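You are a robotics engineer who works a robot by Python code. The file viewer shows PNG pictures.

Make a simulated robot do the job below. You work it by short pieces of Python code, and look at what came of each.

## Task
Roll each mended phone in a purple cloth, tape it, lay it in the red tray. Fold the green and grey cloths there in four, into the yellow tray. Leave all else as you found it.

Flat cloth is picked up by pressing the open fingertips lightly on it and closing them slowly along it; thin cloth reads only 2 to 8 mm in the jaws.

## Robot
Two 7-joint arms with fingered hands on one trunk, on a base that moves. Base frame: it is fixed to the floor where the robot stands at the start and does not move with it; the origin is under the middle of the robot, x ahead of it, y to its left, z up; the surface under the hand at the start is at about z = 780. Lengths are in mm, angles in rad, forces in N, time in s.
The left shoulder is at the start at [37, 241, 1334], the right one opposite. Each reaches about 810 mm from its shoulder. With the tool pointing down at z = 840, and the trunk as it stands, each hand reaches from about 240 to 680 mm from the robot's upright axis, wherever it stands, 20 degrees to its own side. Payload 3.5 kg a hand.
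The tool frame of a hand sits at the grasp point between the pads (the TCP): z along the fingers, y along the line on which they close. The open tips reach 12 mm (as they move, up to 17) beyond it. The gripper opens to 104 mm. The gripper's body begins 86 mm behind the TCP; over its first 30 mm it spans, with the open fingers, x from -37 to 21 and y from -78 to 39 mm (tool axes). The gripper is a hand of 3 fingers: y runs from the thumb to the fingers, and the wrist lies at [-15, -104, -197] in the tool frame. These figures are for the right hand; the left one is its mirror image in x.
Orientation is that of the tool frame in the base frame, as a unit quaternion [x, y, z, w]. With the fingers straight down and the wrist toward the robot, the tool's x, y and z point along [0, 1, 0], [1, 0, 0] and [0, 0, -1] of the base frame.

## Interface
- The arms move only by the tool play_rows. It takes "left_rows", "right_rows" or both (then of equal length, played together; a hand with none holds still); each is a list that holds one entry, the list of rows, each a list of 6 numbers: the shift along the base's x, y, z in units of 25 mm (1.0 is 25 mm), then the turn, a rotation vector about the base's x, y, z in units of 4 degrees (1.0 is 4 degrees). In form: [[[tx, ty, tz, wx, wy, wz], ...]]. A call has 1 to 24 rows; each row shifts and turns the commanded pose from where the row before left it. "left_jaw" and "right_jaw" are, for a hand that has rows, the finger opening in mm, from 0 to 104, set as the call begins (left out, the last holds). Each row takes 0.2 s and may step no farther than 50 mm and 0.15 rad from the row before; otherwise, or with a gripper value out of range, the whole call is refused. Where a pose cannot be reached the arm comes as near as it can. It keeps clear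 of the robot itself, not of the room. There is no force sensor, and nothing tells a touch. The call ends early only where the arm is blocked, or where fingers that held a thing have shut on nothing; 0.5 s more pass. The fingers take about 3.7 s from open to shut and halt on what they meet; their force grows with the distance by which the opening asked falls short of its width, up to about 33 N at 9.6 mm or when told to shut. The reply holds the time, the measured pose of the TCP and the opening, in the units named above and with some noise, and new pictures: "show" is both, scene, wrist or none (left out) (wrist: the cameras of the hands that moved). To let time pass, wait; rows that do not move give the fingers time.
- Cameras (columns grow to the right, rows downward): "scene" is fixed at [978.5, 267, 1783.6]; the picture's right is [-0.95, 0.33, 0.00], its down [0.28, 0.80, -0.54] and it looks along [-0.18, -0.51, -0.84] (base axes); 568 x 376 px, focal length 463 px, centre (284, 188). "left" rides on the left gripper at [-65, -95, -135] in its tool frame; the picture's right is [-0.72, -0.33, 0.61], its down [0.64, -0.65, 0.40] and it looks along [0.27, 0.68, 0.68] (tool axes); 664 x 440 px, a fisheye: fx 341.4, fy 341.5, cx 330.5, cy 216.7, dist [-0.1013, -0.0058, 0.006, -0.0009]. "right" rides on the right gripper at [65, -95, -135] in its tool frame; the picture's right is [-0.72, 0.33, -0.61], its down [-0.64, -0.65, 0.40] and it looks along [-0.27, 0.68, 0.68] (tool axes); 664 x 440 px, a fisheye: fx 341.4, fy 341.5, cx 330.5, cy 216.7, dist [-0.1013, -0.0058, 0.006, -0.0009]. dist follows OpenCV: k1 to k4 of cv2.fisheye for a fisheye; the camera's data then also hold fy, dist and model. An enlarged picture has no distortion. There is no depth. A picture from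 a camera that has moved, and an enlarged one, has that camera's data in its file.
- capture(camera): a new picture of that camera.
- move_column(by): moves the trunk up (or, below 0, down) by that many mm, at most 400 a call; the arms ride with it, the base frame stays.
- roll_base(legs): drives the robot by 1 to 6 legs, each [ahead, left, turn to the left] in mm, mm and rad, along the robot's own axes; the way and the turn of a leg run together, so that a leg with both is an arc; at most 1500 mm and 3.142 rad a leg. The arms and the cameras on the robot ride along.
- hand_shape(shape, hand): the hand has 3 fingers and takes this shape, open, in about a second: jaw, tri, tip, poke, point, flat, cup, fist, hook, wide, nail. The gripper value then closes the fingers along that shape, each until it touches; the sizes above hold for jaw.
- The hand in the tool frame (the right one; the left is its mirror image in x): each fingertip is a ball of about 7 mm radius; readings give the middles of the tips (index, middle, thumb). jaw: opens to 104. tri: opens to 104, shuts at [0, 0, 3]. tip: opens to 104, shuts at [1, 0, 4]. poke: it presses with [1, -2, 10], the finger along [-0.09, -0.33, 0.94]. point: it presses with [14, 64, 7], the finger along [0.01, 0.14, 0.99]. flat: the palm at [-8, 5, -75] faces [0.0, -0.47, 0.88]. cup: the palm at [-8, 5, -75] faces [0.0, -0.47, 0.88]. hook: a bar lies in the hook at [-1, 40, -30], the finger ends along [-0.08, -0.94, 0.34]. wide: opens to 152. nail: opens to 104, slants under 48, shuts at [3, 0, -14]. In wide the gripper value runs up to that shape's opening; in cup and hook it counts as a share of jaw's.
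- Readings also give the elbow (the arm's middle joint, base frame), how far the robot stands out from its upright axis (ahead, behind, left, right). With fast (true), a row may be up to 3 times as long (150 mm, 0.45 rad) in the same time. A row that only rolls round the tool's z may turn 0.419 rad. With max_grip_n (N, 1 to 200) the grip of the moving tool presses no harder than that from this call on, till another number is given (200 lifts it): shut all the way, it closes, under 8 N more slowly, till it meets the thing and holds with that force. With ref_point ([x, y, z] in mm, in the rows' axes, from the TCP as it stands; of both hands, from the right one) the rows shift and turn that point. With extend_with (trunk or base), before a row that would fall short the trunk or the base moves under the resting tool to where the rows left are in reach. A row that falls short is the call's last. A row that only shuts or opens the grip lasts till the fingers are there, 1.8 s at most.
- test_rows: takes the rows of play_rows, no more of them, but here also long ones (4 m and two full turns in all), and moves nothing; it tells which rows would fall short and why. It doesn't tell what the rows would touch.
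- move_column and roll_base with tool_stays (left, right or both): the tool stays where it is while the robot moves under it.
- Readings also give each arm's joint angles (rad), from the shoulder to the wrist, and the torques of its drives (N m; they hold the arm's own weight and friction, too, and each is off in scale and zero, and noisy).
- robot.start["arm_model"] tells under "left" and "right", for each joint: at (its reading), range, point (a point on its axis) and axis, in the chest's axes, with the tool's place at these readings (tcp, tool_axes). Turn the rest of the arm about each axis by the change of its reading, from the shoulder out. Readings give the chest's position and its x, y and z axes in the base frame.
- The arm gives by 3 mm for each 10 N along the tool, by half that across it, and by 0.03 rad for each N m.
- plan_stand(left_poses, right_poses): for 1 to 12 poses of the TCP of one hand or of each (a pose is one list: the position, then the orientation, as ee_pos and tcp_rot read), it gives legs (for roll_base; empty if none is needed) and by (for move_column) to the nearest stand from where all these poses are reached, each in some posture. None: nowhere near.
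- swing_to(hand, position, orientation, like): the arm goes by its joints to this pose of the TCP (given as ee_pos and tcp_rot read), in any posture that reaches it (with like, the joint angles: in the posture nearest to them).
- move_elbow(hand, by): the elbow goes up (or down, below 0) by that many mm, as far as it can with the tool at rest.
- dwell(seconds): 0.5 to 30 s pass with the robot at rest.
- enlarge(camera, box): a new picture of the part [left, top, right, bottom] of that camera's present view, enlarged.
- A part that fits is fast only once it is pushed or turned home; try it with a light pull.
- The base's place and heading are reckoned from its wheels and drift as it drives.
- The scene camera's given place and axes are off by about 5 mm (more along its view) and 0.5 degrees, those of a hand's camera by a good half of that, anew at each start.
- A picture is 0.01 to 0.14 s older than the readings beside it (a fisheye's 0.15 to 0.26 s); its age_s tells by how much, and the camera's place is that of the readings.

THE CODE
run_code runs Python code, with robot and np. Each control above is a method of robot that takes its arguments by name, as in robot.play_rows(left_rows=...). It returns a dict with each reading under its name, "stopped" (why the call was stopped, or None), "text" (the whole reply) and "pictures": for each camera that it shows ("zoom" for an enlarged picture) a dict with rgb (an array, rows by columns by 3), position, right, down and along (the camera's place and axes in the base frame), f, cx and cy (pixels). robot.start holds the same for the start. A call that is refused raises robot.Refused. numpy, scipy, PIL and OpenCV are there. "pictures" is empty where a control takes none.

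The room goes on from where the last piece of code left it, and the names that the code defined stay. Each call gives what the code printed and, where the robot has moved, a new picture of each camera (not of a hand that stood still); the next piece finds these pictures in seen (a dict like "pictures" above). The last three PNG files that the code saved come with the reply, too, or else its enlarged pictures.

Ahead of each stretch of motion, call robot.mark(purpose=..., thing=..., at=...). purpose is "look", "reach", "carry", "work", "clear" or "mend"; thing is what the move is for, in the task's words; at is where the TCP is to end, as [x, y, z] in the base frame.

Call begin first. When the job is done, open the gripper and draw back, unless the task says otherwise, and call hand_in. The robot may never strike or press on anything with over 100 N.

Request:
begin()

```text
The code runs in /workdir/runs/start0.
clock: 0.0
left_ee_pos: [584.1, 68.1, 1177.9]
left_tcp_rot: [0.706, 0.708, 0.0, 0.0]
left_finger_gap: 103.5
left_shape: jaw
left_fingertips: [[-6.4, 58.6, 2.8], [11.3, 59.2, 3.4], [0.6, -58.8, 2.7]]
left_joint angles: [1.173, 0.108, -0.716, 1.456, 0.391, -1.756, 0.702]
left_joint torques: [11.91, -1.38, 5.05, 2.24, -0.57, 0.39, 0.0]
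left_elbow: [319.0, 255.0, 1223.0]
right_ee_pos: [463.2, -326.8, 1095.7]
right_tcp_rot: [0.706, 0.708, 0.0, 0.0]
right_finger_gap: 103.5
right_shape: jaw
right_fingertips: [[6.3, 58.5, 3.0], [-11.4, 58.7, 4.1], [0.6, -58.8, 2.2]]
right_joint angles: [0.513, 0.96, -0.321, 2.098, -2.351, 1.485, -2.536]
right_joint torques: [8.08, 5.19, 4.93, 1.64, -0.41, -0.48, 0.04]
right_elbow: [142.0, -482.0, 1185.0]
trunk travel left (down, up): [-429.0, 325.0]
robot x, y, heading: [-2.9, 2.7, 0.002]
stands out: [660.0, 240.0, 320.0, 560.0]
chest position: [17.2, -0.0, 1334.5]
chest axes: [[0.9989, 0.0, -0.0478], [0.0, 1.0, 0.0], [0.0478, 0.0, 0.9989]]
at 0 s; pictures: scene, right, left
```

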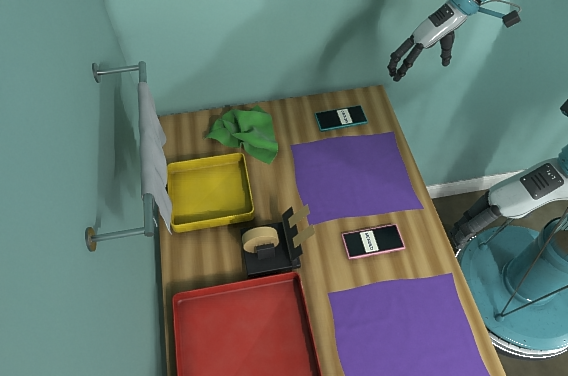

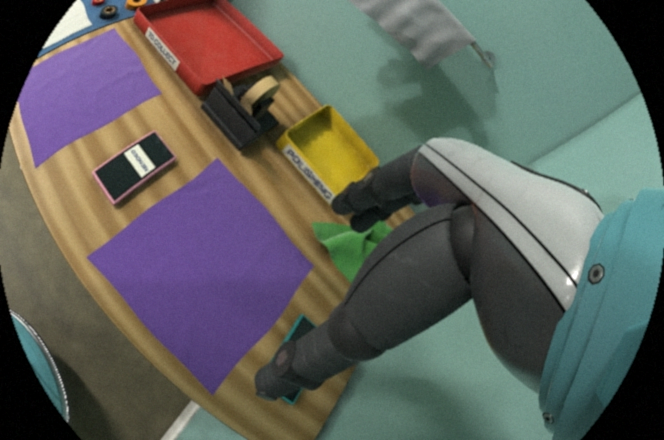

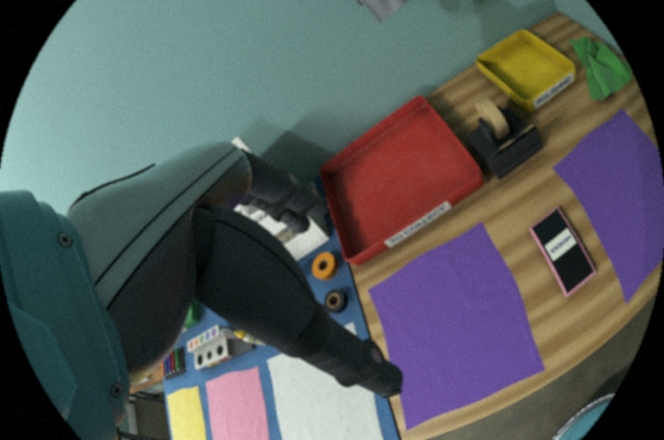

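```python
import numpy as np, cv2, json
from PIL import Image
s=robot.start
print({k:v for k,v in s.items() if k not in('pictures','text')})
for k,p in s['pictures'].items(): print(k,{a:b for a,b in p.items() if a!='rgb'})
def zoom(cam,box,name):
    r=robot.enlarge(camera=cam,box=box)
    p=r['pictures']['zoom']; Image.fromarray(p['rgb']).save(name); print(name,p['rgb'].shape,{a:b for a,b in p.items() if a!='rgb'})
    return p
z1=zoom('scene',[220,185,340,285],'z1.png')
z2=zoom('scene',[300,90,390,150],'z2.png')
z3=zoom('scene',[330,210,420,270],'z3.png')
```

```text
{'stopped': None, 'clock': 0.0, 'left_ee_pos': [584.1, 68.1, 1177.9], 'left_tcp_rot': [0.706, 0.708, 0.0, 0.0], 'left_finger_gap': 103.5, 'left_shape': 'jaw', 'left_fingertips': [[-6.4, 58.6, 2.8], [11.3, 59.2, 3.4], [0.6, -58.8, 2.7]], 'left_joint angles': [1.173, 0.108, -0.716, 1.456, 0.391, -1.756, 0.702], 'left_joint torques': [11.91, -1.38, 5.05, 2.24, -0.57, 0.39, 0.0], 'left_elbow': [319.0, 255.0, 1223.0], 'right_ee_pos': [463.2, -326.8, 1095.7], 'right_tcp_rot': [0.706, 0.708, 0.0, 0.0], 'right_finger_gap': 103.5, 'right_shape': 'jaw', 'right_fingertips': [[6.3, 58.5, 3.0], [-11.4, 58.7, 4.1], [0.6, -58.8, 2.2]], 'right_joint angles': [0.513, 0.96, -0.321, 2.098, -2.351, 1.485, -2.536], 'right_joint torques': [8.08, 5.19, 4.93, 1.64, -0.41, -0.48, 0.04], 'right_elbow': [142.0, -482.0, 1185.0], 'trunk travel left (down, up)': [-429.0, 325.0], 'robot x, y, heading': [-2.9, 2.7, 0.002], 'stands out': [660.0, 240.0, 320.0, 560.0], 'chest position': [17.2, -0.0, 1334.5], 'chest axes': [[0.9989, 0.0, -0.0478], [0.0, 1.0, 0.0], [0.0478, 0.0, 0.9989]], 'arm_model': {'left': {'at': [1.17304, 0.10873, -0.71489, 1.45613, 0.39008, -1.75493, 0.7025], 'range': [[-1.15192, 2.96706], [-0.40143, 2.56563], [-2.56563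, 2.56563], [0.03491, 2.51327], [-2.86234, 2.86234], [-2.00713, 2.00713], [-3.00197, 3.00197]], 'point': [[20.0, 173.5, 0.0], [20.0, 240.5, 0.0], [102.9, 250.3, -34.8], [306.7, 254.5, -96.9], [372.7, 203.2, -54.8], [459.9, 83.0, 62.6], [495.1, 83.0, 20.3]], 'axis': [[0.0, -1.0, 0.0], [0.3873, 0.0, 0.9219], [-0.9165, -0.1084, 0.3851], [-0.1784, -0.7507, -0.6361], [-0.4605, 0.635, -0.6203], [-0.4957, -0.7636, -0.4137], [-0.6396, -0.0013, 0.7687]], 'slides': [False, False, False, False, False, False, False], 'tcp': [573.7, 68.1, -129.4], 'tool_axes': [[-0.0013, 1.0, 0.0007], [0.9988, 0.0013, 0.0481], [0.0481, 0.0007, -0.9988]]}, 'right': {'at': [0.5126, 0.96045, -0.32149, 2.09701, -2.35043, 1.4858, -2.53579], 'range': [[-1.15192, 2.96706], [-0.40143, 2.56563], [-2.56563, 2.56563], [0.03491, 2.51327], [-2.86234, 2.86234], [-2.00713, 2.00713], [-3.00197, 3.00197]], 'point': [[20.0, -173.5, 0.0], [20.0, -240.5, 0.0], [45.4, -314.7, -45.2], [132.2, -482.5, -143.7], [213.8, -449.6, -111.9], [343.2, -342.0, -25.2], [378.4, -342.0, -67.5]], 'axis': [[0.0, -1.0, 0.0], [-0.8715, 0.0, -0.4905], [0.2811, -0.8195, -0.4994], [-0.1059, -0.5437, 0.8325], [0.6836, 0.5682, 0.4581], [-0.4391, 0.8215, -0.3638], [0.639, 0.0009, -0.7692]], 'slides': [False, False, False, False, False, False, False], 'tcp': [456.9, -326.8, -217.2], 'tool_axes': [[-0.0013, 1.0, 0.0], [0.9989, 0.0013, 0.0473], [0.0473, 0.0001, -0.9989]]}}}
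scene {'position': array([ 978.5,  267. , 1783.6]), 'right': array([-0.9451,  0.3269,  0.    ]), 'down': array([ 0.276 ,  0.798 , -0.5357]), 'along': array([-0.1751, -0.5063, -0.8444]), 'f': 463.2, 'cx': 284.0, 'cy': 188.0, 'age_s': 0.023}
right {'position': array([ 369.3, -262.3, 1229.9]), 'right': array([ 0.3273, -0.7199,  0.6121]), 'down': array([-0.6522, -0.6409, -0.4049]), 'along': array([ 0.6837, -0.2667, -0.6792]), 'f': 341.4, 'cx': 330.5, 'cy': 216.7, 'fy': 341.5, 'dist': array([-0.1013, -0.0058,  0.006 , -0.0009]), 'model': 'fisheye', 'age_s': 0.214}
left {'position': array([ 488.7,    3.2, 1312.6]), 'right': array([-0.3252, -0.7184, -0.6149]), 'down': array([-0.6535,  0.6407, -0.403 ]), 'along': array([ 0.6835,  0.2707, -0.6778]), 'f': 341.4, 'cx': 330.5, 'cy': 216.7, 'fy': 341.5, 'dist': array([-0.1013, -0.0058,  0.006 , -0.0009]), 'model': 'fisheye', 'age_s': 0.21}
z1.png (376, 568, 3) {'position': array([ 978.5,  267. , 1783.6]), 'right': array([-0.9451,  0.3269,  0.    ]), 'down': array([ 0.276 ,  0.798 , -0.5357]), 'along': array([-0.1751, -0.5063, -0.8444]), 'f': 1741.7, 'cx': 299.0, 'cy': 11.3, 'age_s': 0.023}
z2.png (376, 568, 3) {'position': array([ 978.5,  267. , 1783.6]), 'right': array([-0.9451,  0.3269,  0.    ]), 'down': array([ 0.276 ,  0.798 , -0.5357]), 'along': array([-0.1751, -0.5063, -0.8444]), 'f': 2902.9, 'cx': -98.3, 'cy': 614.1, 'age_s': 0.023}
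z3.png (376, 568, 3) {'position': array([ 978.5,  267. , 1783.6]), 'right': array([-0.9451,  0.3269,  0.    ]), 'down': array([ 0.276 ,  0.798 , -0.5357]), 'along': array([-0.1751, -0.5063, -0.8444]), 'f': 2902.9, 'cx': -286.3, 'cy': -137.9, 'age_s': 0.023}
at 0 s; pictures: z1.png, z2.png, z3.png
```

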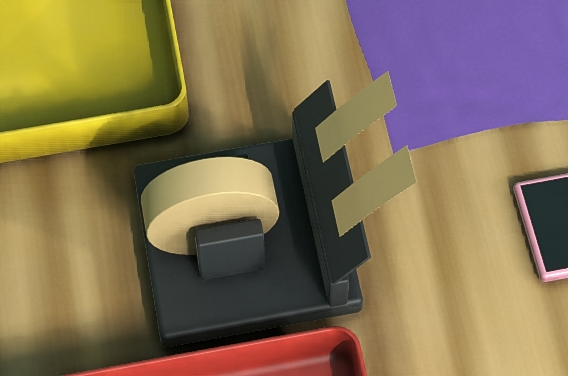

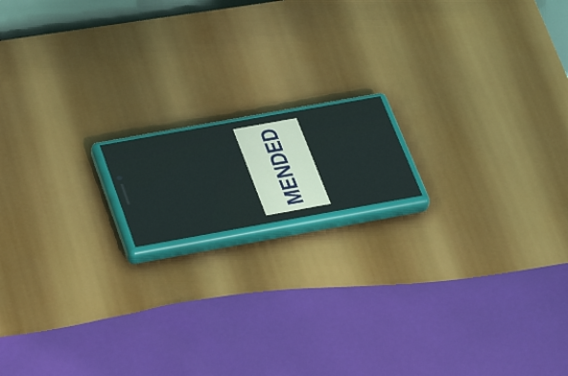

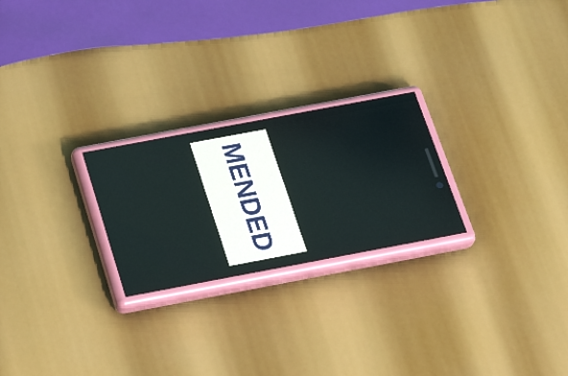

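```python
z4=zoom('scene',[70,50,250,260],'z4.png')
z5=zoom('scene',[190,95,310,175],'z5.png')
z6=zoom('left',[130,200,400,440],'z6.png')
```

```text
z4.png (376, 568, 3) {'position': array([ 978.5,  267. , 1783.6]), 'right': array([-0.9451,  0.3269,  0.    ]), 'down': array([ 0.276 ,  0.798 , -0.5357]), 'along': array([-0.1751, -0.5063, -0.8444]), 'f': 829.4, 'cx': 506.0, 'cy': 247.1, 'age_s': 0.023}
z5.png (376, 568, 3) {'position': array([ 978.5,  267. , 1783.6]), 'right': array([-0.9451,  0.3269,  0.    ]), 'down': array([ 0.276 ,  0.798 , -0.5357]), 'along': array([-0.1751, -0.5063, -0.8444]), 'f': 2177.2, 'cx': 443.8, 'cy': 437.1, 'age_s': 0.023}
z6.png (664, 664, 3) {'position': array([ 488.7,    3.2, 1312.6]), 'right': array([-0.3252, -0.7184, -0.6149]), 'down': array([-0.6535,  0.6407, -0.403 ]), 'along': array([ 0.6835,  0.2707, -0.6778]), 'f': 533.8, 'cx': 523.6, 'cy': 55.9, 'age_s': 0.21}
at 0 s; pictures: z4.png, z5.png, z6.png
```

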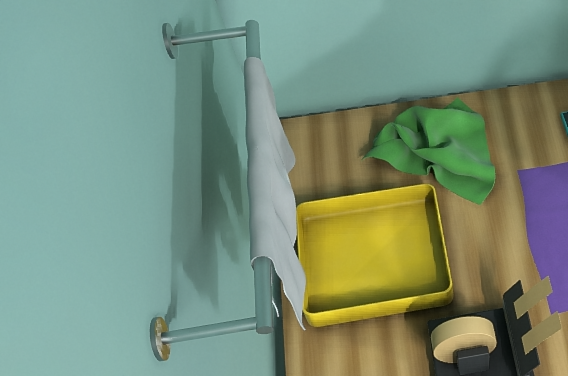

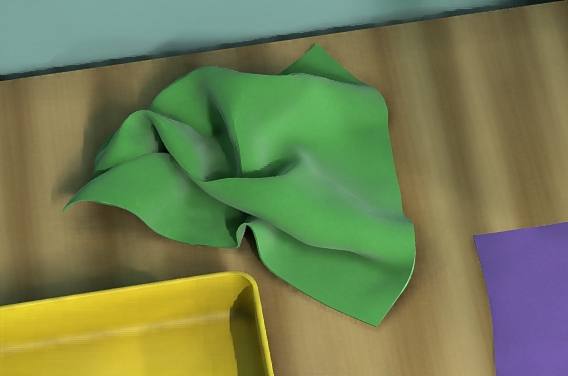

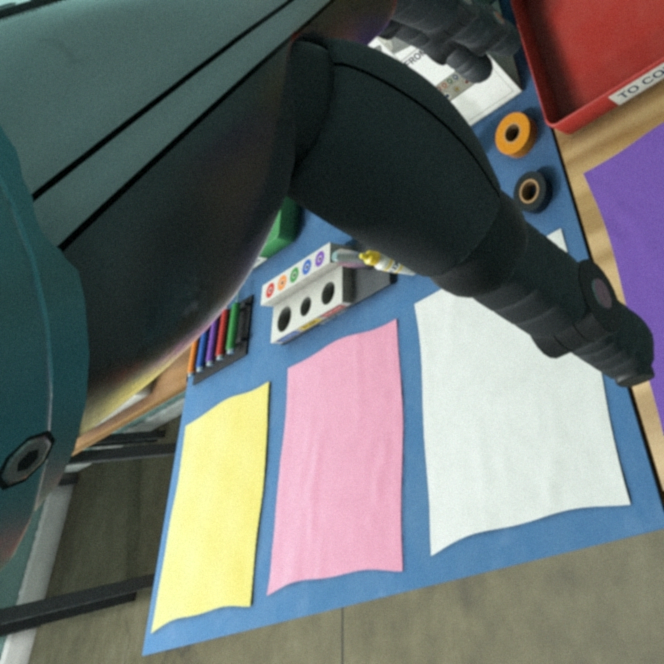

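```python
z7=zoom('left',[300,0,664,240],'z7.png')
z8=zoom('right',[320,0,520,130],'z8.png')
z9=zoom('right',[170,40,400,200],'z9.png')
```

```text
z7.png (664, 664, 3) {'position': array([ 488.7,    3.2, 1312.6]), 'right': array([-0.3252, -0.7184, -0.6149]), 'down': array([-0.6535,  0.6407, -0.403 ]), 'along': array([ 0.6835,  0.2707, -0.6778]), 'f': 154.8, 'cx': 331.8, 'cy': 331.8, 'age_s': 0.21}
z8.png (664, 664, 3) {'position': array([ 369.3, -262.3, 1229.9]), 'right': array([ 0.3273, -0.7199,  0.6121]), 'down': array([-0.6522, -0.6409, -0.4049]), 'along': array([ 0.6837, -0.2667, -0.6792]), 'f': 730.0, 'cx': 27.6, 'cy': 790.9, 'age_s': 0.214}
z9.png (664, 664, 3) {'position': array([ 369.3, -262.3, 1229.9]), 'right': array([ 0.3273, -0.7199,  0.6121]), 'down': array([-0.6522, -0.6409, -0.4049]), 'along': array([ 0.6837, -0.2667, -0.6792]), 'f': 778.5, 'cx': 478.8, 'cy': 614.5, 'age_s': 0.214}
at 0 s; pictures: z7.png, z8.png, z9.png
```

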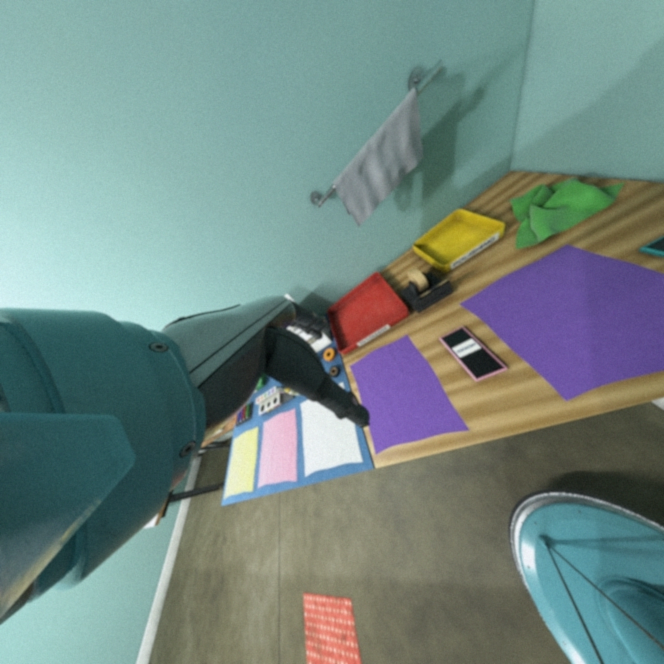

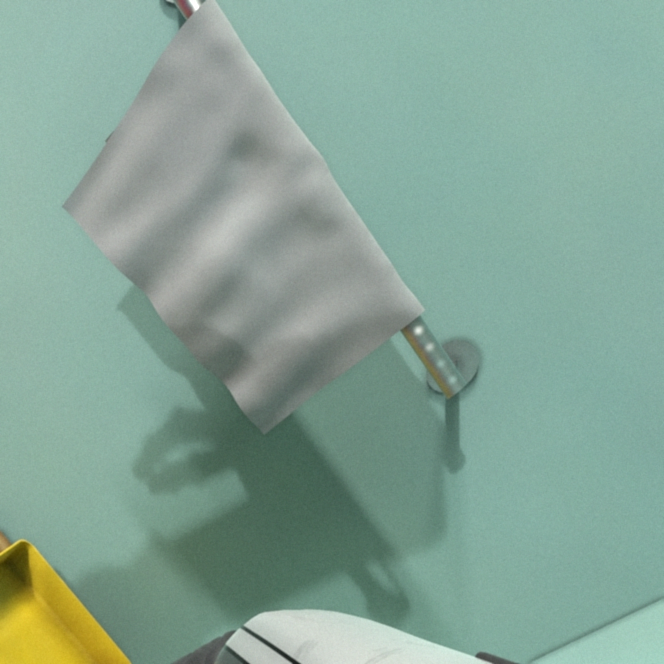

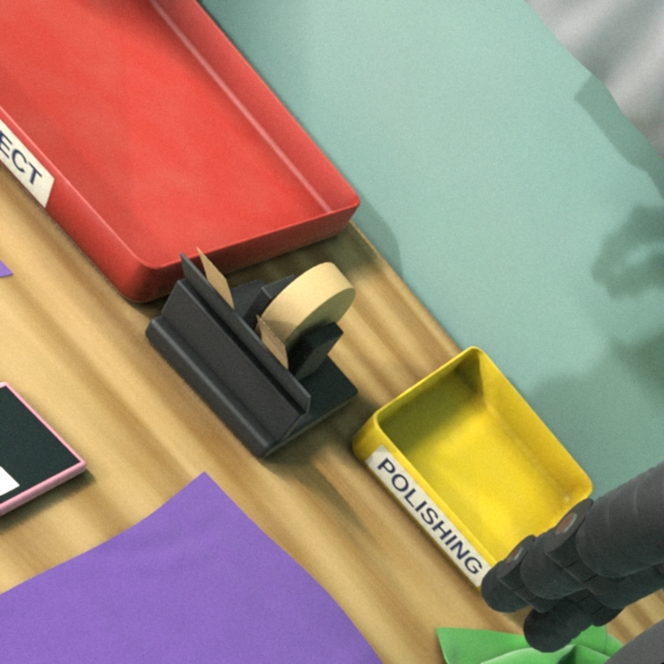

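```python
from scipy.spatial.transform import Rotation as Rot
def ray(p,u,v):
    x=(u-p['cx'])/p['f']; y=(v-p['cy'])/p.get('fy',p['f'])
    if p.get('model')=='fisheye':
        td=np.hypot(x,y); k=p['dist']; t=td
        for _ in range(20):
            f=t*(1+k[0]*t**2+k[1]*t**4+k[2]*t**6+k[3]*t**8)-td
            d=1+3*k[0]*t**2+5*k[1]*t**4+7*k[2]*t**6+9*k[3]*t**8
            t-=f/d
        c=np.array([np.sin(t)*x/max(td,1e-9),np.sin(t)*y/max(td,1e-9),np.cos(t)])
    else: c=np.array([x,y,1.])
    d=c[0]*p['right']+c[1]*p['down']+c[2]*p['along']
    return np.array(p['position'],float),d/np.linalg.norm(d)
def onz(p,u,v,z=780):
    o,d=ray(p,u,v); return o+d*(z-o[2])/d[2]
def onpl(p,u,v,ax,val):
    o,d=ray(p,u,v); return o+d*(val-o[ax])/d[ax]
def proj(p,P):
    P=np.asarray(P,float)-p['position']
    x=P@p['right'];y=P@p['down'];z=P@p['along']
    if p.get('model')=='fisheye':
        r=np.hypot(x,y); t=np.arctan2(r,z); k=p['dist']
        td=t*(1+k[0]*t**2+k[1]*t**4+k[2]*t**6+k[3]*t**8)
        td=np.where(t>1.45,10,td)
        return np.stack([p['cx']+p['f']*td*x/np.maximum(r,1e-9),p['cy']+p['fy']*td*y/np.maximum(r,1e-9)],-1)
    z=np.where(z<1,1e-3,z)
    return np.stack([p['cx']+p['f']*x/z,p['cy']+p['f']*y/z],-1)
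def tri(*obs):
    A=np.zeros((3,3));b=np.zeros(3);rs=[]
    for p,u,v in obs:
        o,d=ray(p,u,v);M=np.eye(3)-np.outer(d,d);A+=M;b+=M@o;rs.append((o,M))
    X=np.linalg.solve(A,b)
    return X.round(1),[round(float(np.linalg.norm(M@(X-o))),1) for o,M in rs]
def top(ps,xr,yr,z=780,sc=1.0,name=None,grid=50):
    # image: up = +x, left = +y
    if isinstance(ps,dict): ps=[ps]
    xs=np.arange(xr[1],xr[0],-1/sc);ys=np.arange(yr[1],yr[0],-1/sc)
    Y,X=np.meshgrid(ys,xs);P=np.stack([X,Y,np.full_like(X,z)],-1)
    img=np.zeros(X.shape+(3,),np.uint8)
    for p in ps:
        uv=proj(p,P).astype(np.float32)-0.5
        h,w=p['rgb'].shape[:2]
        m=(uv[...,0]>=0)&(uv[...,0]<=w-1)&(uv[...,1]>=0)&(uv[...,1]<=h-1)
        im=cv2.remap(p['rgb'],uv[...,0],uv[...,1],cv2.INTER_CUBIC); img[m]=im[m]
    raw=img.copy()
    if grid:
        ov=img.copy()
        for x in range(int(np.ceil(xr[0]/grid)*grid),int(xr[1])+1,grid):
            r=int(round((xr[1]-x)*sc));cv2.line(ov,(0,r),(img.shape[1],r),(255,255,255),1)
        for y in range(int(np.ceil(yr[0]/grid)*grid),int(yr[1])+1,grid):
            c=int(round((yr[1]-y)*sc));cv2.line(ov,(c,0),(c,img.shape[0]),(255,255,255),1)
        img=cv2.addWeighted(img,0.75,ov,0.25,0)
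        for x in range(int(np.ceil(xr[0]/grid)*grid),int(xr[1])+1,grid):
            r=int(round((xr[1]-x)*sc));cv2.putText(img,str(x),(2,r-2),0,0.4,(255,255,0),1)
        for y in range(int(np.ceil(yr[0]/grid)*grid),int(yr[1])+1,grid):
            c=int(round((yr[1]-y)*sc));cv2.putText(img,str(y),(c+2,12),0,0.4,(255,255,0),1)
    if name: Image.fromarray(img).save(name)
    return raw
S0=s['pictures']['scene'];L0=s['pictures']['left'];R0=s['pictures']['right']
top(S0,(250,1100),(-800,400),name='t1.png')
top(L0,(250,1100),(-800,400),name='t2.png')
top(R0,(250,1100),(-800,400),name='t3.png');
```

```text
at 0 s; pictures: t1.png, t2.png, t3.png
```

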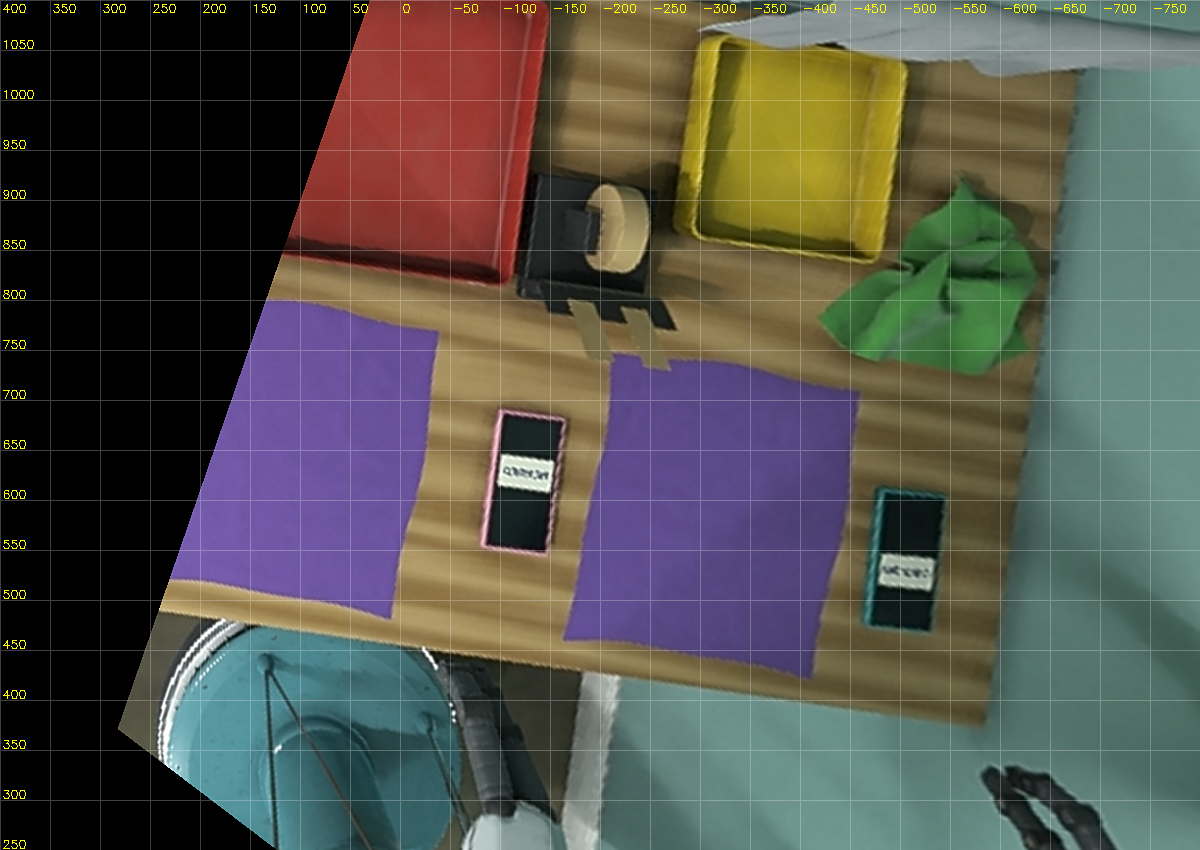

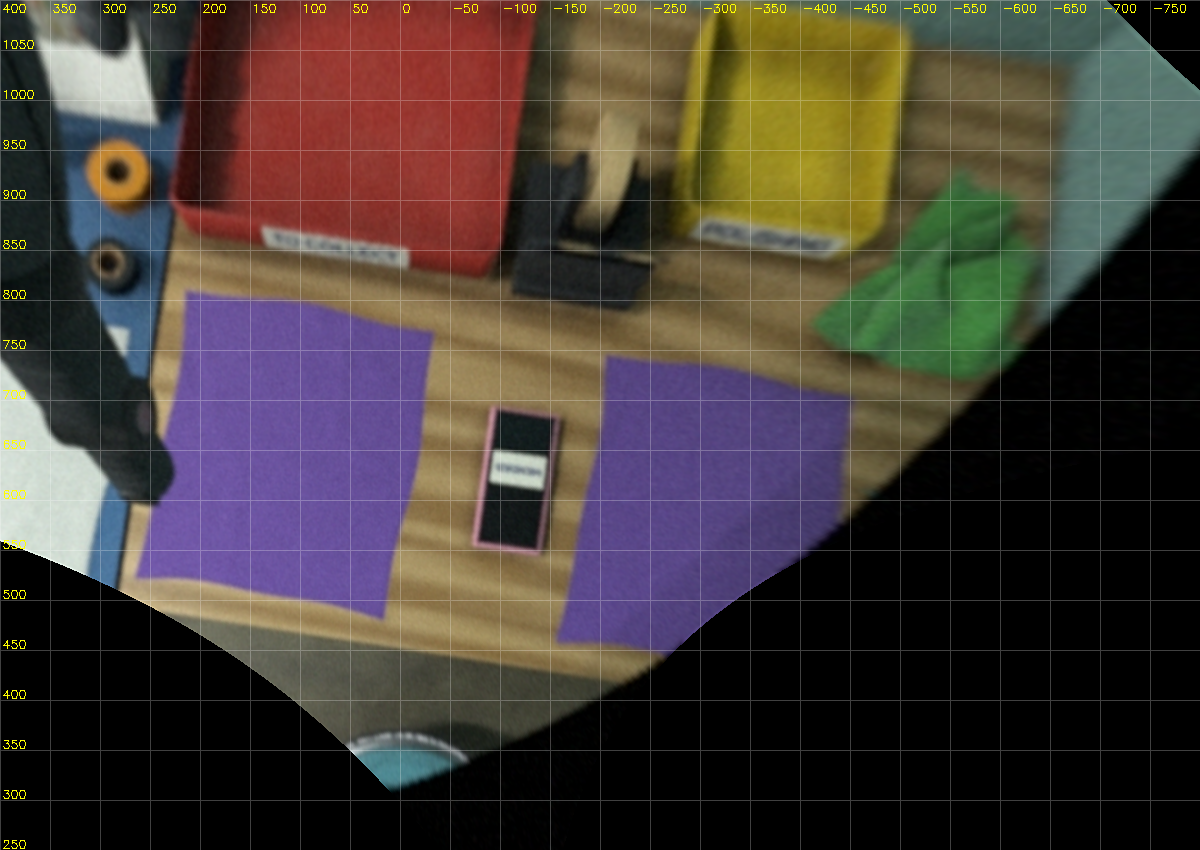

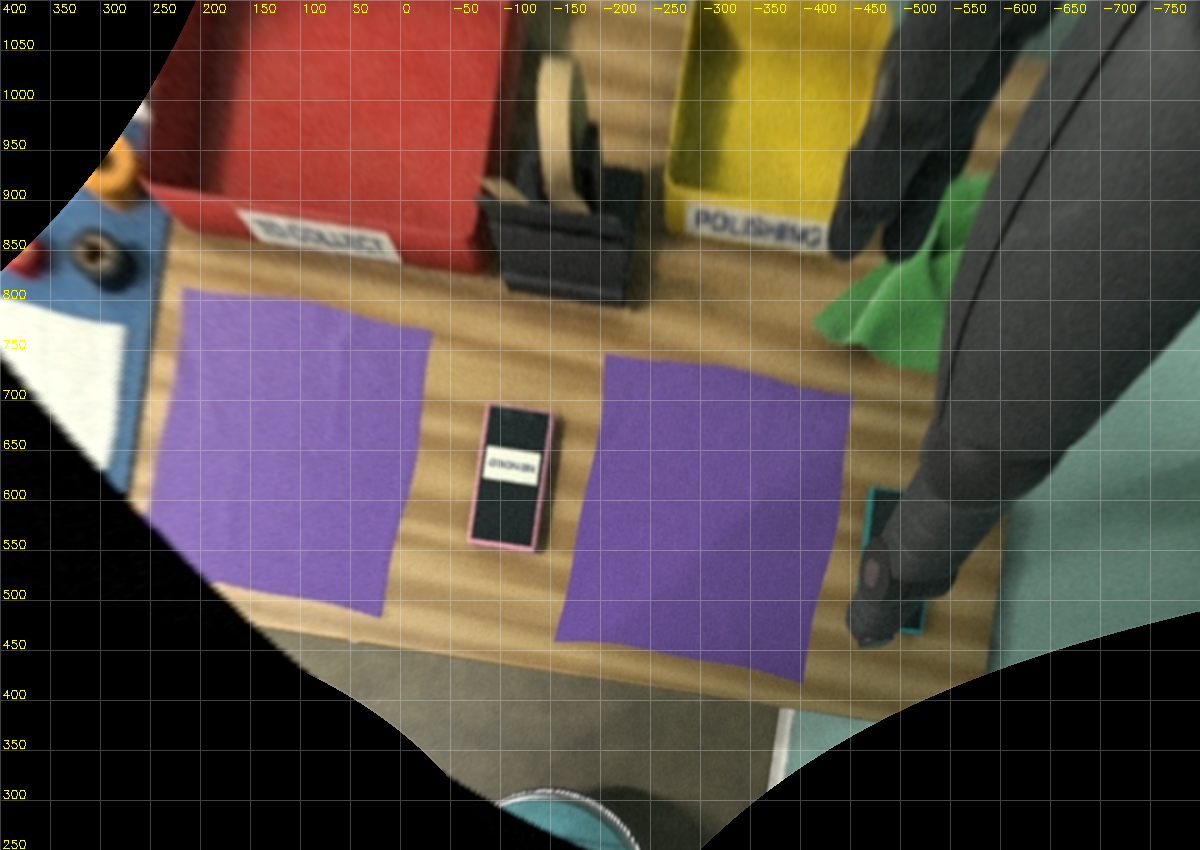

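```python
za=zoom('scene',[400,150,568,376],'za.png')
zb=zoom('left',[450,80,560,190],'zb.png')
zc=zoom('right',[205,65,285,145],'zc.png')
print('wall',onz(S0,430,199,0),onz(S0,500,187,0))
print(onz(S0,382,85),onz(S0,160,115),onz(S0,505,375))
```

```text
za.png (376, 568, 3) {'position': array([ 978.5,  267. , 1783.6]), 'right': array([-0.9451,  0.3269,  0.    ]), 'down': array([ 0.276 ,  0.798 , -0.5357]), 'along': array([-0.1751, -0.5063, -0.8444]), 'f': 770.7, 'cx': 95.5, 'cy': 63.2, 'age_s': 0.023}
zb.png (664, 664, 3) {'position': array([ 488.7,    3.2, 1312.6]), 'right': array([-0.3252, -0.7184, -0.6149]), 'down': array([-0.6535,  0.6407, -0.403 ]), 'along': array([ 0.6835,  0.2707, -0.6778]), 'f': 1115.8, 'cx': -414.4, 'cy': 699.3, 'age_s': 0.21}
zc.png (664, 664, 3) {'position': array([ 369.3, -262.3, 1229.9]), 'right': array([ 0.3273, -0.7199,  0.6121]), 'down': array([-0.6522, -0.6409, -0.4049]), 'along': array([ 0.6837, -0.2667, -0.6792]), 'f': 2144.6, 'cx': 945.1, 'cy': 1126.6, 'age_s': 0.214}
wall [   7.87701004 -532.71924435    0.        ] [-3.25322341e+02 -4.85115793e+02 -2.27373675e-13]
[ 374.59319596 -583.42911414  780.        ] [1023.93906027 -683.25193722  780.        ] [491.59066348 240.34789871 780.        ]
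at 0 s; pictures: za.png, zb.png, zc.png
```

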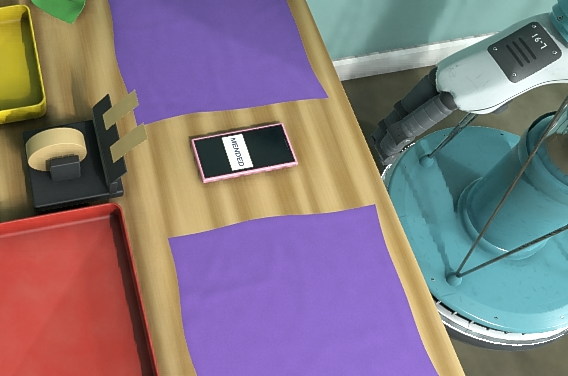

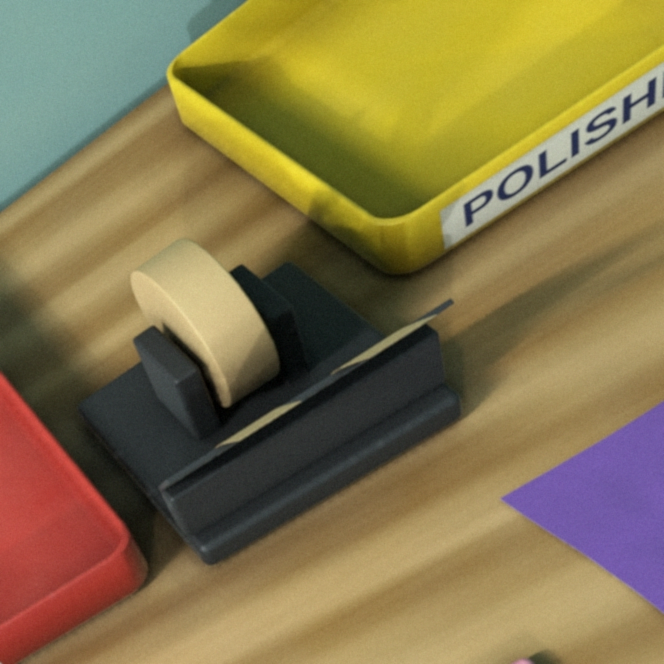

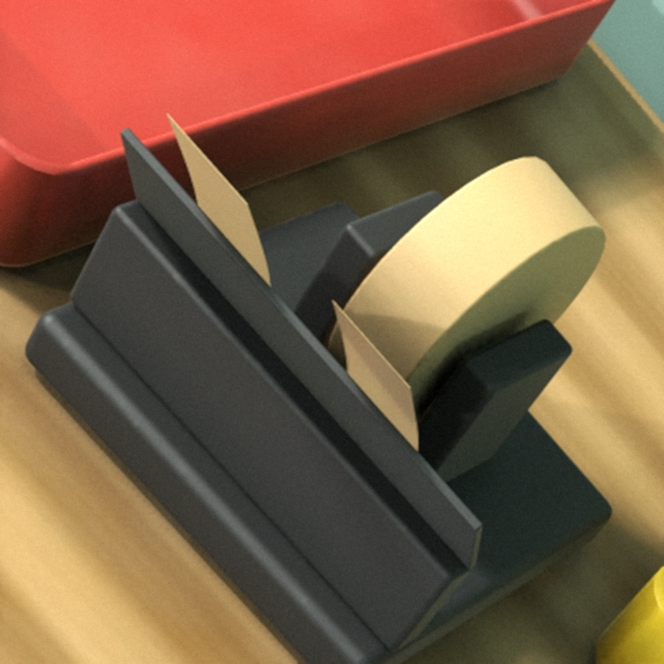

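```python
TH=-0.142
RT=Rot.from_euler('z',TH).as_matrix()   # table->base
def B(p): return np.asarray(p,float)@RT.T
def T(p): return np.asarray(p,float)@RT
SC={'dp':np.zeros(3),'dr':np.zeros(3)}
CC={'scene':SC,'left':{'dp':np.zeros(3),'dr':np.zeros(3)},'right':{'dp':np.zeros(3),'dr':np.zeros(3)}}
def toT(p,cam=None):
    q=dict(p)
    M=np.stack([p['right'],p['down'],p['along']],1); U,_,Vt=np.linalg.svd(M); M=U@Vt
    pos=np.array(p['position'],float)
    if cam:
        c=CC[cam]; pos=pos+M@c['dp']; M=M@Rot.from_rotvec(c['dr']).as_matrix()
    q['position']=T(pos); q['right'],q['down'],q['along']=T(M[:,0]),T(M[:,1]),T(M[:,2]); q['cam']=cam
    return q
def rawzoom(cam,box): return robot.enlarge(camera=cam,box=[int(round(b)) for b in box])['pictures']['zoom']
def corner(p,guess):
    # sub-pixel purple corner by two line fits
    im=p['rgb'].astype(float); m=((im[...,2]-im[...,1])>15).astype(np.uint8)
    cs,_=cv2.findContours(m,cv2.RETR_EXTERNAL,cv2.CHAIN_APPROX_NONE); c=max(cs,key=len)[:,0,:].astype(float)+0.5
    ys,xs=np.nonzero(m); cen=np.array([xs.mean(),ys.mean()]); d=np.array(guess)-cen; d/=np.linalg.norm(d)
    k=np.argmax(c@d); return c[k]
cor=[(745,-206),(459,-156),(482,18),(769,-32),(418,-402),(705,-451),(810,216),(523,263)]
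obs=[]
for i,(x,y) in enumerate(cor):
    for cam,P0 in (('scene',S0),('left',L0),('right',R0)):
        X=np.array([x,y-(7 if cam=='scene' else 0),780.])
        uv=proj(P0,X); h,w=P0['rgb'].shape[:2]
        if not(20<uv[0]<w-20 and 20<uv[1]<h-20): continue
        z=rawzoom(cam,[uv[0]-18,uv[1]-18,uv[0]+18,uv[1]+18])
        g=proj(z,X)
        rr=int(0.22*z['rgb'].shape[0]); zz=dict(z); mk=np.zeros(z['rgb'].shape[:2],np.uint8); cv2.circle(mk,(int(g[0]),int(g[1])),rr,1,-1); zz['rgb']=z['rgb']*mk[...,None]
        try: c=corner(zz,g)
        except Exception as e: print(i,cam,'fail'); continue
        obs.append((i,cam,z,c)); print(i,cam,c,g.round(),onz(z,*c).round(1))
Image.fromarray(S0['rgb']).save('x.png')
```

```text
0 scene [275.5 196.5] [285. 187.] [ 748.  -211.4  780. ]
0 left [301.5 346.5] [308. 343.] [ 745.2 -204.9  780. ]
0 right [335.5 327.5] [335. 335.] [ 746.8 -204.9  780. ]
1 scene [286.5 196.5] [288. 193.] [ 459.9 -162.3  780. ]
1 left [267.5 309.5] [272. 306.] [ 458.7 -154.5  780. ]
1 right [336.5 304.5] [361. 312.] [ 458.3 -153.3  780. ]
2 scene [284.5 184.5] [283. 193.] [480.6   9.4 780. ]
2 left [298.5 297.5] [288. 293.] [480.9  17.2 780. ]
2 right [368.5 345.5] [384. 353.] [481.5  20.9 780. ]
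3 scene [279.5 188.5] [281. 188.] [769.2 -39.1 780. ]
3 left [331.5 327.5] [321. 329.] [767.8 -33.9 780. ]
3 right [352.5 342.5] [348. 345.] [770.3 -31.8 780. ]
4 scene [270.5 182.5] [285. 185.] [ 421.2 -411.   780. ]
4 right [347.5 315.5] [349. 305.] [ 416.8 -402.7  780. ]
5 scene [266.5 190.5] [283. 191.] [ 709.  -459.5  780. ]
5 left [273.5 364.5] [268. 366.] [ 704.3 -452.1  780. ]
5 right [343.5 338.5] [336. 332.] [ 704.9 -453.4  780. ]
6 left [216.5 238.5] [330. 330.] [853.7 233.6 780. ]
6 right [479.5 269.5] [383. 380.] [875.5 251.7 780. ]
at 0 s; pictures: x.png
```

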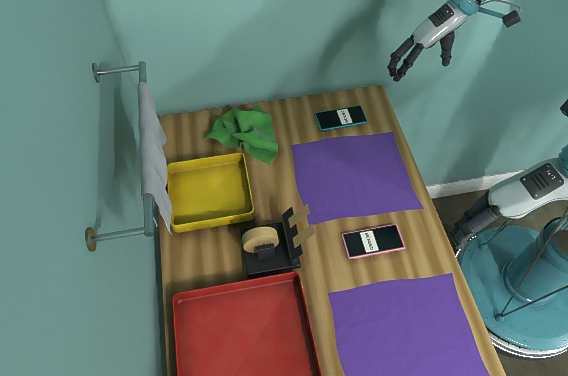

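```python
from scipy.optimize import least_squares
ob=[o for o in obs if o[0]<6]
def setc(x):
    for j,c in enumerate(('scene','left','right')): CC[c]['dp']=x[6*j:6*j+3].copy(); CC[c]['dr']=x[6*j+3:6*j+6].copy()
def res(x):
    setc(x); r=[]
    for i,cam,z,c in ob:
        P=onz(toT(z,cam),*c,x[18]); r+=list((P[:2]-x[19+2*i:21+2*i])/0.6)
    r+=list(x[0:3]/[5,5,8])+list(x[3:6]/0.008)
    for j in (6,12): r+=list(x[j:j+3]/2.5)+list(x[j+3:j+6]/0.0045)
    r.append((x[18]-781)/5)
    return np.array(r)
x0=np.r_[np.zeros(18),781,np.array([T([a,b,0])[:2] for a,b in cor[:6]]).ravel()]
so=least_squares(res,x0,x_scale=np.r_[([1]*3+[.002]*3)*3,np.ones(13)]); setc(so.x)
np.set_printoptions(precision=4,suppress=True,linewidth=150)
print(CC,so.x[18],so.x[19:].reshape(-1,2),np.abs(so.fun).max())
def cap(cam): return toT(robot.capture(camera=cam)['pictures'][cam],cam)
def zoomT(cam,box,name=None):
    p=toT(rawzoom(cam,box),cam)
    if name: Image.fromarray(p['rgb']).save(name)
    return p
def mosaic(ur,vr,z=780,sc=1.5,name='m.png',n=3,grid=50):
    p=cap('scene'); c=proj(p,np.array([[a,b,z] for a in ur for b in vr],float))
    x0,y0=np.maximum(c.min(0),0);x1,y1=np.minimum(c.max(0),[568,376])
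    ps=[p]; w=568/n;h=376/n
    nx=int(np.ceil((x1-x0)/(w-4)));ny=int(np.ceil((y1-y0)/(h-4)))
    for i in range(nx):
        for j in range(ny):
            a=min(x0+i*(w-4),568-w);b=min(y0+j*(h-4),376-h)
            ps.append(zoomT('scene',[a,b,a+w,b+h]))
    top(ps,ur,vr,z,sc,name,grid); return ps
M0=mosaic((420,1150),(-560,350),name='m.png',sc=1.4)
```

```text
{'scene': {'dp': array([0.477 , 2.8614, 0.2058]), 'dr': array([0.0009, 0.0039, 0.0067])}, 'left': {'dp': array([-0.6273, -0.7855, -1.6081]), 'dr': array([ 0.0011,  0.0005, -0.0011])}, 'right': {'dp': array([-0.8665,  0.5669,  1.3952]), 'dr': array([ 0.0012,  0.0031, -0.0028])}} 782.2615584285054 [[ 766.9504  -98.8856]
 [ 476.0317  -89.166 ]
 [ 473.8467   83.838 ]
 [ 764.9898   73.9434]
 [ 470.7916 -339.9739]
 [ 761.5613 -349.3661]] 0.8326574964805081
at 0 s; pictures: m.png
```

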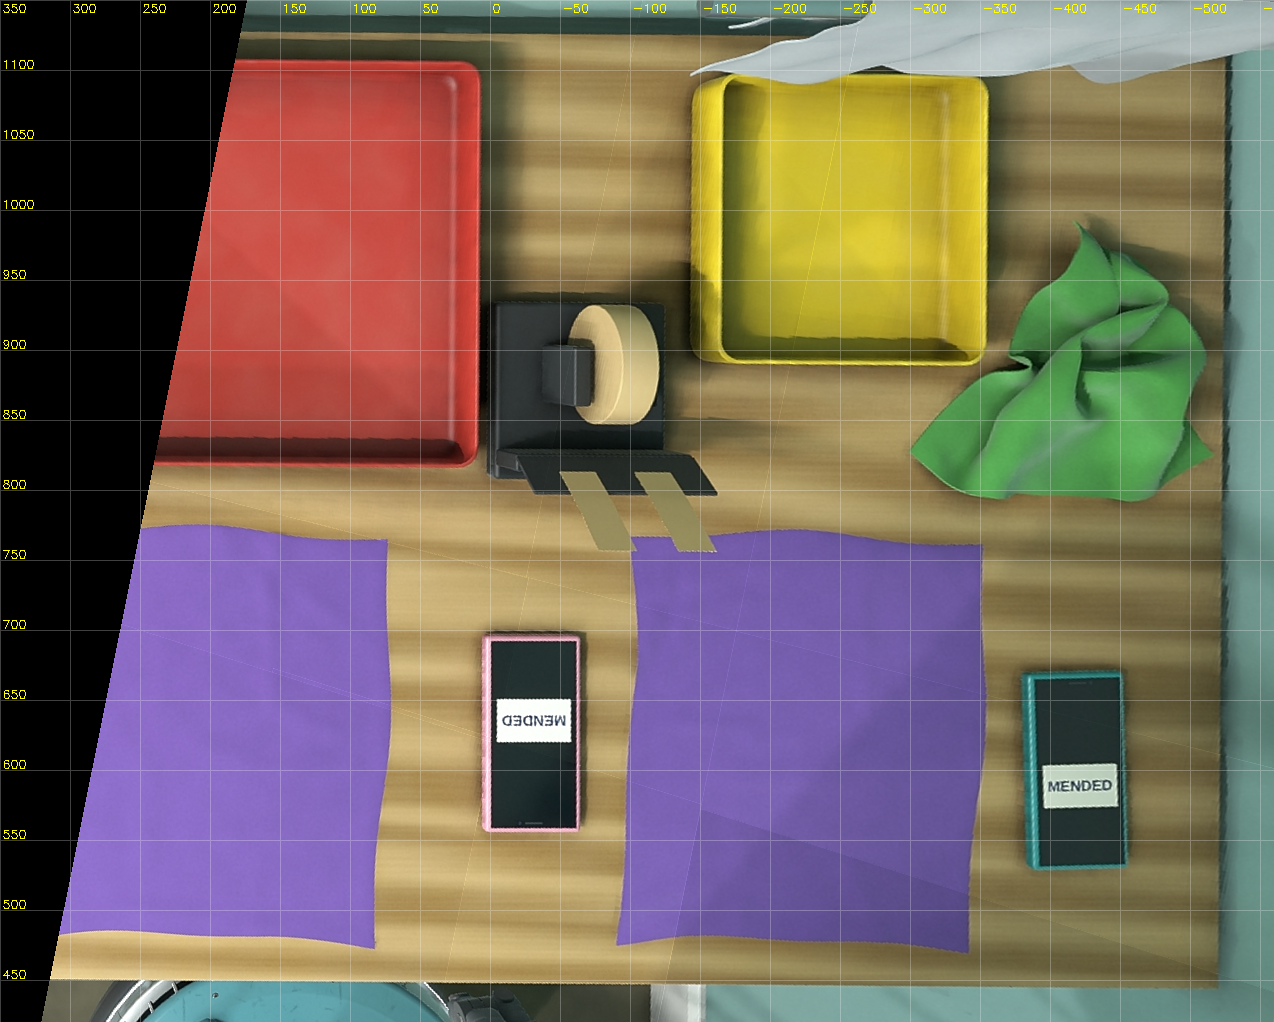

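```python
Z1,Zc,Zb,Z4,Z8,Z9,Z7=toT(z1,'scene'),toT(zc,'right'),toT(zb,'left'),toT(z4,'scene'),toT(z8,'right'),toT(z9,'right'),toT(z7,'left')
print('L strip tip',tri((Z1,415,182),(Zc,168,114)),tri((Z1,408,147),(Zc,247,201)))
print('R strip tip',tri((Z1,396,106),(Zc,332,300)),tri((Z1,388,72),(Zc,411,388)))
print('plate top',tri((Z1,370,258),(Zc,125,130),(Zb,160,487)),tri((Z1,330,80),(Zc,479,523),(Zb,452,299)))
a=tri((Z1,415,182),(Zc,168,114))[0]; b=tri((Z1,408,147),(Zc,247,201))[0]
print('L base',onpl(Z1,339,236,1,a[1]),onpl(Z1,331,201,1,b[1]))
a=tri((Z1,396,106),(Zc,332,300))[0]; b=tri((Z1,388,72),(Zc,411,388))[0]
print('R base',onpl(Z1,323,162,1,a[1]),onpl(Z1,315,128,1,b[1]))
print('grey lower-left front',tri((Z4,305,329),(Z8,63,206),(Z7,358,224)))
print('grey lower-right front',tri((Z4,296,165),(Z8,264,434),(Z7,421,166)))
print('rail right end',tri((Z4,251,22),(Z8,456,393)))
print('rail left end',tri((Z4,263,331),(Z7,317,206)))
print('cloth top right',tri((Z4,253,57),(Z8,420,313)), 'left',tri((Z4,262,257),(Z8,212,2)))
print('yellow far-left rim',tri((Z4,306,316),(Z9,473,348),(Zb,168,72)),'near-left',tri((Z4,452,288),(Z9,375,420),(Zb,385,218)))
print('red near right rim',tri((Z1,352,331),(Z9,150,266),(Zb,128,540)))
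Z3=toT(z3,'scene');Z2=toT(z2,'scene')
for Z,pts in((Z3,[(74,149),(420,87),(474,236),(120,302)]),(Z2,[(92,143),(384,93),(428,198),(132,252)])):
    for h in (788,792): print([onz(Z,*p,h)[:2].round(1) for p in pts])
print([onz(Z3,120,313,780),onz(Z2,135,264,780)])
```

```text
L strip tip (array([779.4, -17.4, 904.3]), [0.1, 0.1]) (array([778.6, -40.3, 904.6]), [0.6, 0.6])
R strip tip (array([778.7, -67.1, 904.3]), [0.2, 0.2]) (array([778.4, -90.9, 904.1]), [0.4, 0.4])
plate top (array([809.7,   6.5, 864.8]), [1.0, 1.2, 1.8]) (array([ 807.6, -113.6,  866.8]), [0.5, 0.1, 0.5])
L base [822.0986 -17.4    851.5277] [822.0421 -40.3    851.9965]
R base [821.2627 -67.1    851.0218] [821.2492 -90.9    850.772 ]
grey lower-left front (array([1052.1,    2.4, 1053.9]), [2.9, 3.4, 5.8])
grey lower-right front (array([1049.3, -213.1, 1056.8]), [11.7, 14.2, 2.7])
rail right end (array([1060.3, -291.8, 1179.9]), [1.6, 1.6])
rail left end (array([1063.7,   70.1, 1180.5]), [0.1, 0.1])
cloth top right (array([1058.4, -232.3, 1188.1]), [1.1, 1.1]) left (array([1060.4,    2.5, 1188.1]), [1.4, 1.4])
yellow far-left rim (array([1087.4, -143.4,  817.3]), [0.5, 1.3, 1.5]) near-left (array([ 895.1, -143.2,  824.4]), [1.4, 2.0, 2.8])
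red near right rim (array([824.5,  28.6, 821.6]), [1.5, 0.6, 0.9])
[array([697.1, -59.9]), array([559. , -59.3]), array([559.7,   4.9]), array([697. ,   4.5])]
[array([698.1, -58.1]), array([560.5, -57.5]), array([561.1,   6.5]), array([698. ,   6.1])]
[array([ 672.1, -444.9]), array([ 534. , -447.9]), array([ 532.6, -383.7]), array([ 669.5, -379.6])]
[array([ 673.1, -441.4]), array([ 535.6, -444.5]), array([ 534.2, -380.5]), array([ 670.6, -376.5])]
[array([696.3413,   5.5355, 780.    ]), array([ 667.75  , -379.0183,  780.    ])]
at 0 s; pictures: none, as the robot has not moved
```

```python
RD=np.array([[0,1,0],[1,0,0],[0,0,-1.]]).T
def ori(yaw=0,pitch=0,roll=0):
    # table frame. pitch>0: fingers point toward tool +y side (forward); roll about tool y
    return Rot.from_euler('z',yaw,degrees=True).as_matrix()@Rot.from_euler('y',-pitch,degrees=True).as_matrix()@Rot.from_euler('x',roll,degrees=True).as_matrix()@RD
def poseB(p,R): return list(np.round(B(p),2))+list(Rot.from_matrix(RT@R).as_quat())
def ps(L=None,R=None):
    kw={}
    if L: kw['left_poses']=[[float(a) for a in poseB(*x)] for x in L]
    if R: kw['right_poses']=[[float(a) for a in poseB(*x)] for x in R]
    r=robot.plan_stand(**kw); return r['text']
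print(ps(R=[((628,-27,792),ori(90))]))
print(ps(R=[((601,-412,792),ori(90))]))
print(ps(R=[((601,-412,792),ori(-90))]))
print(ps(R=[((490,110,790),ori(20)),((760,110,790),ori(20)),((785,-29,897),ori(0,39)),((920,150,800),ori(0,20))],L=[((490,300,790),ori(-20)),((760,300,790),ori(-20))]))
print(ps(R=[((1050,-220,1070),ori(0,80))],L=[((1050,-10,1070),ori(0,80))]))
print(ps(R=[((990,-240,800),ori(0,20))]))
r=robot.test_rows(right_rows=[[[6,8,-12,0,0,20]]]); print(r)
```

```text
legs: []
by: -400.0
legs: [[75.0, -75.0, 0.0]]
by: -300.0
legs: []
by: -300.0
legs: [[150.0, -150.0, 0.0], [0.0, 0.0, 0.262]]
by: -400.0
legs: [[300.0, -300.0, 0.0]]
by: -200.0
legs: [[150.0, -75.0, 0.0]]
by: -400.0
{'stopped': None, 'text': 'right hand would fall short: row 1 (row 1: joint 7 at its end (1 is at the shoulder); short by 205.0 mm and 0.733 rad; the last pose is in reach with the trunk moved by -200.0 mm; with extend_with the robot looks for a place from which the rows are in reach)\nright fingertips at the last pose, as now bent (base frame): [[617.0, -69.0, 793.0], [634.0, -71.0, 792.0], [603.0, -185.0, 794.0]]', 'right hand would fall short': 'row 1 (row 1: joint 7 at its end (1 is at the shoulder); short by 205.0 mm and 0.733 rad; the last pose is in reach with the trunk moved by -200.0 mm; with extend_with the robot looks for a place from which the rows are in reach)', 'right fingertips at the last pose, as now bent (base frame)': [[617.0, -69.0, 793.0], [634.0, -71.0, 792.0], [603.0, -185.0, 794.0]], 'pictures': {}}
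at 0 s; pictures: scene
```

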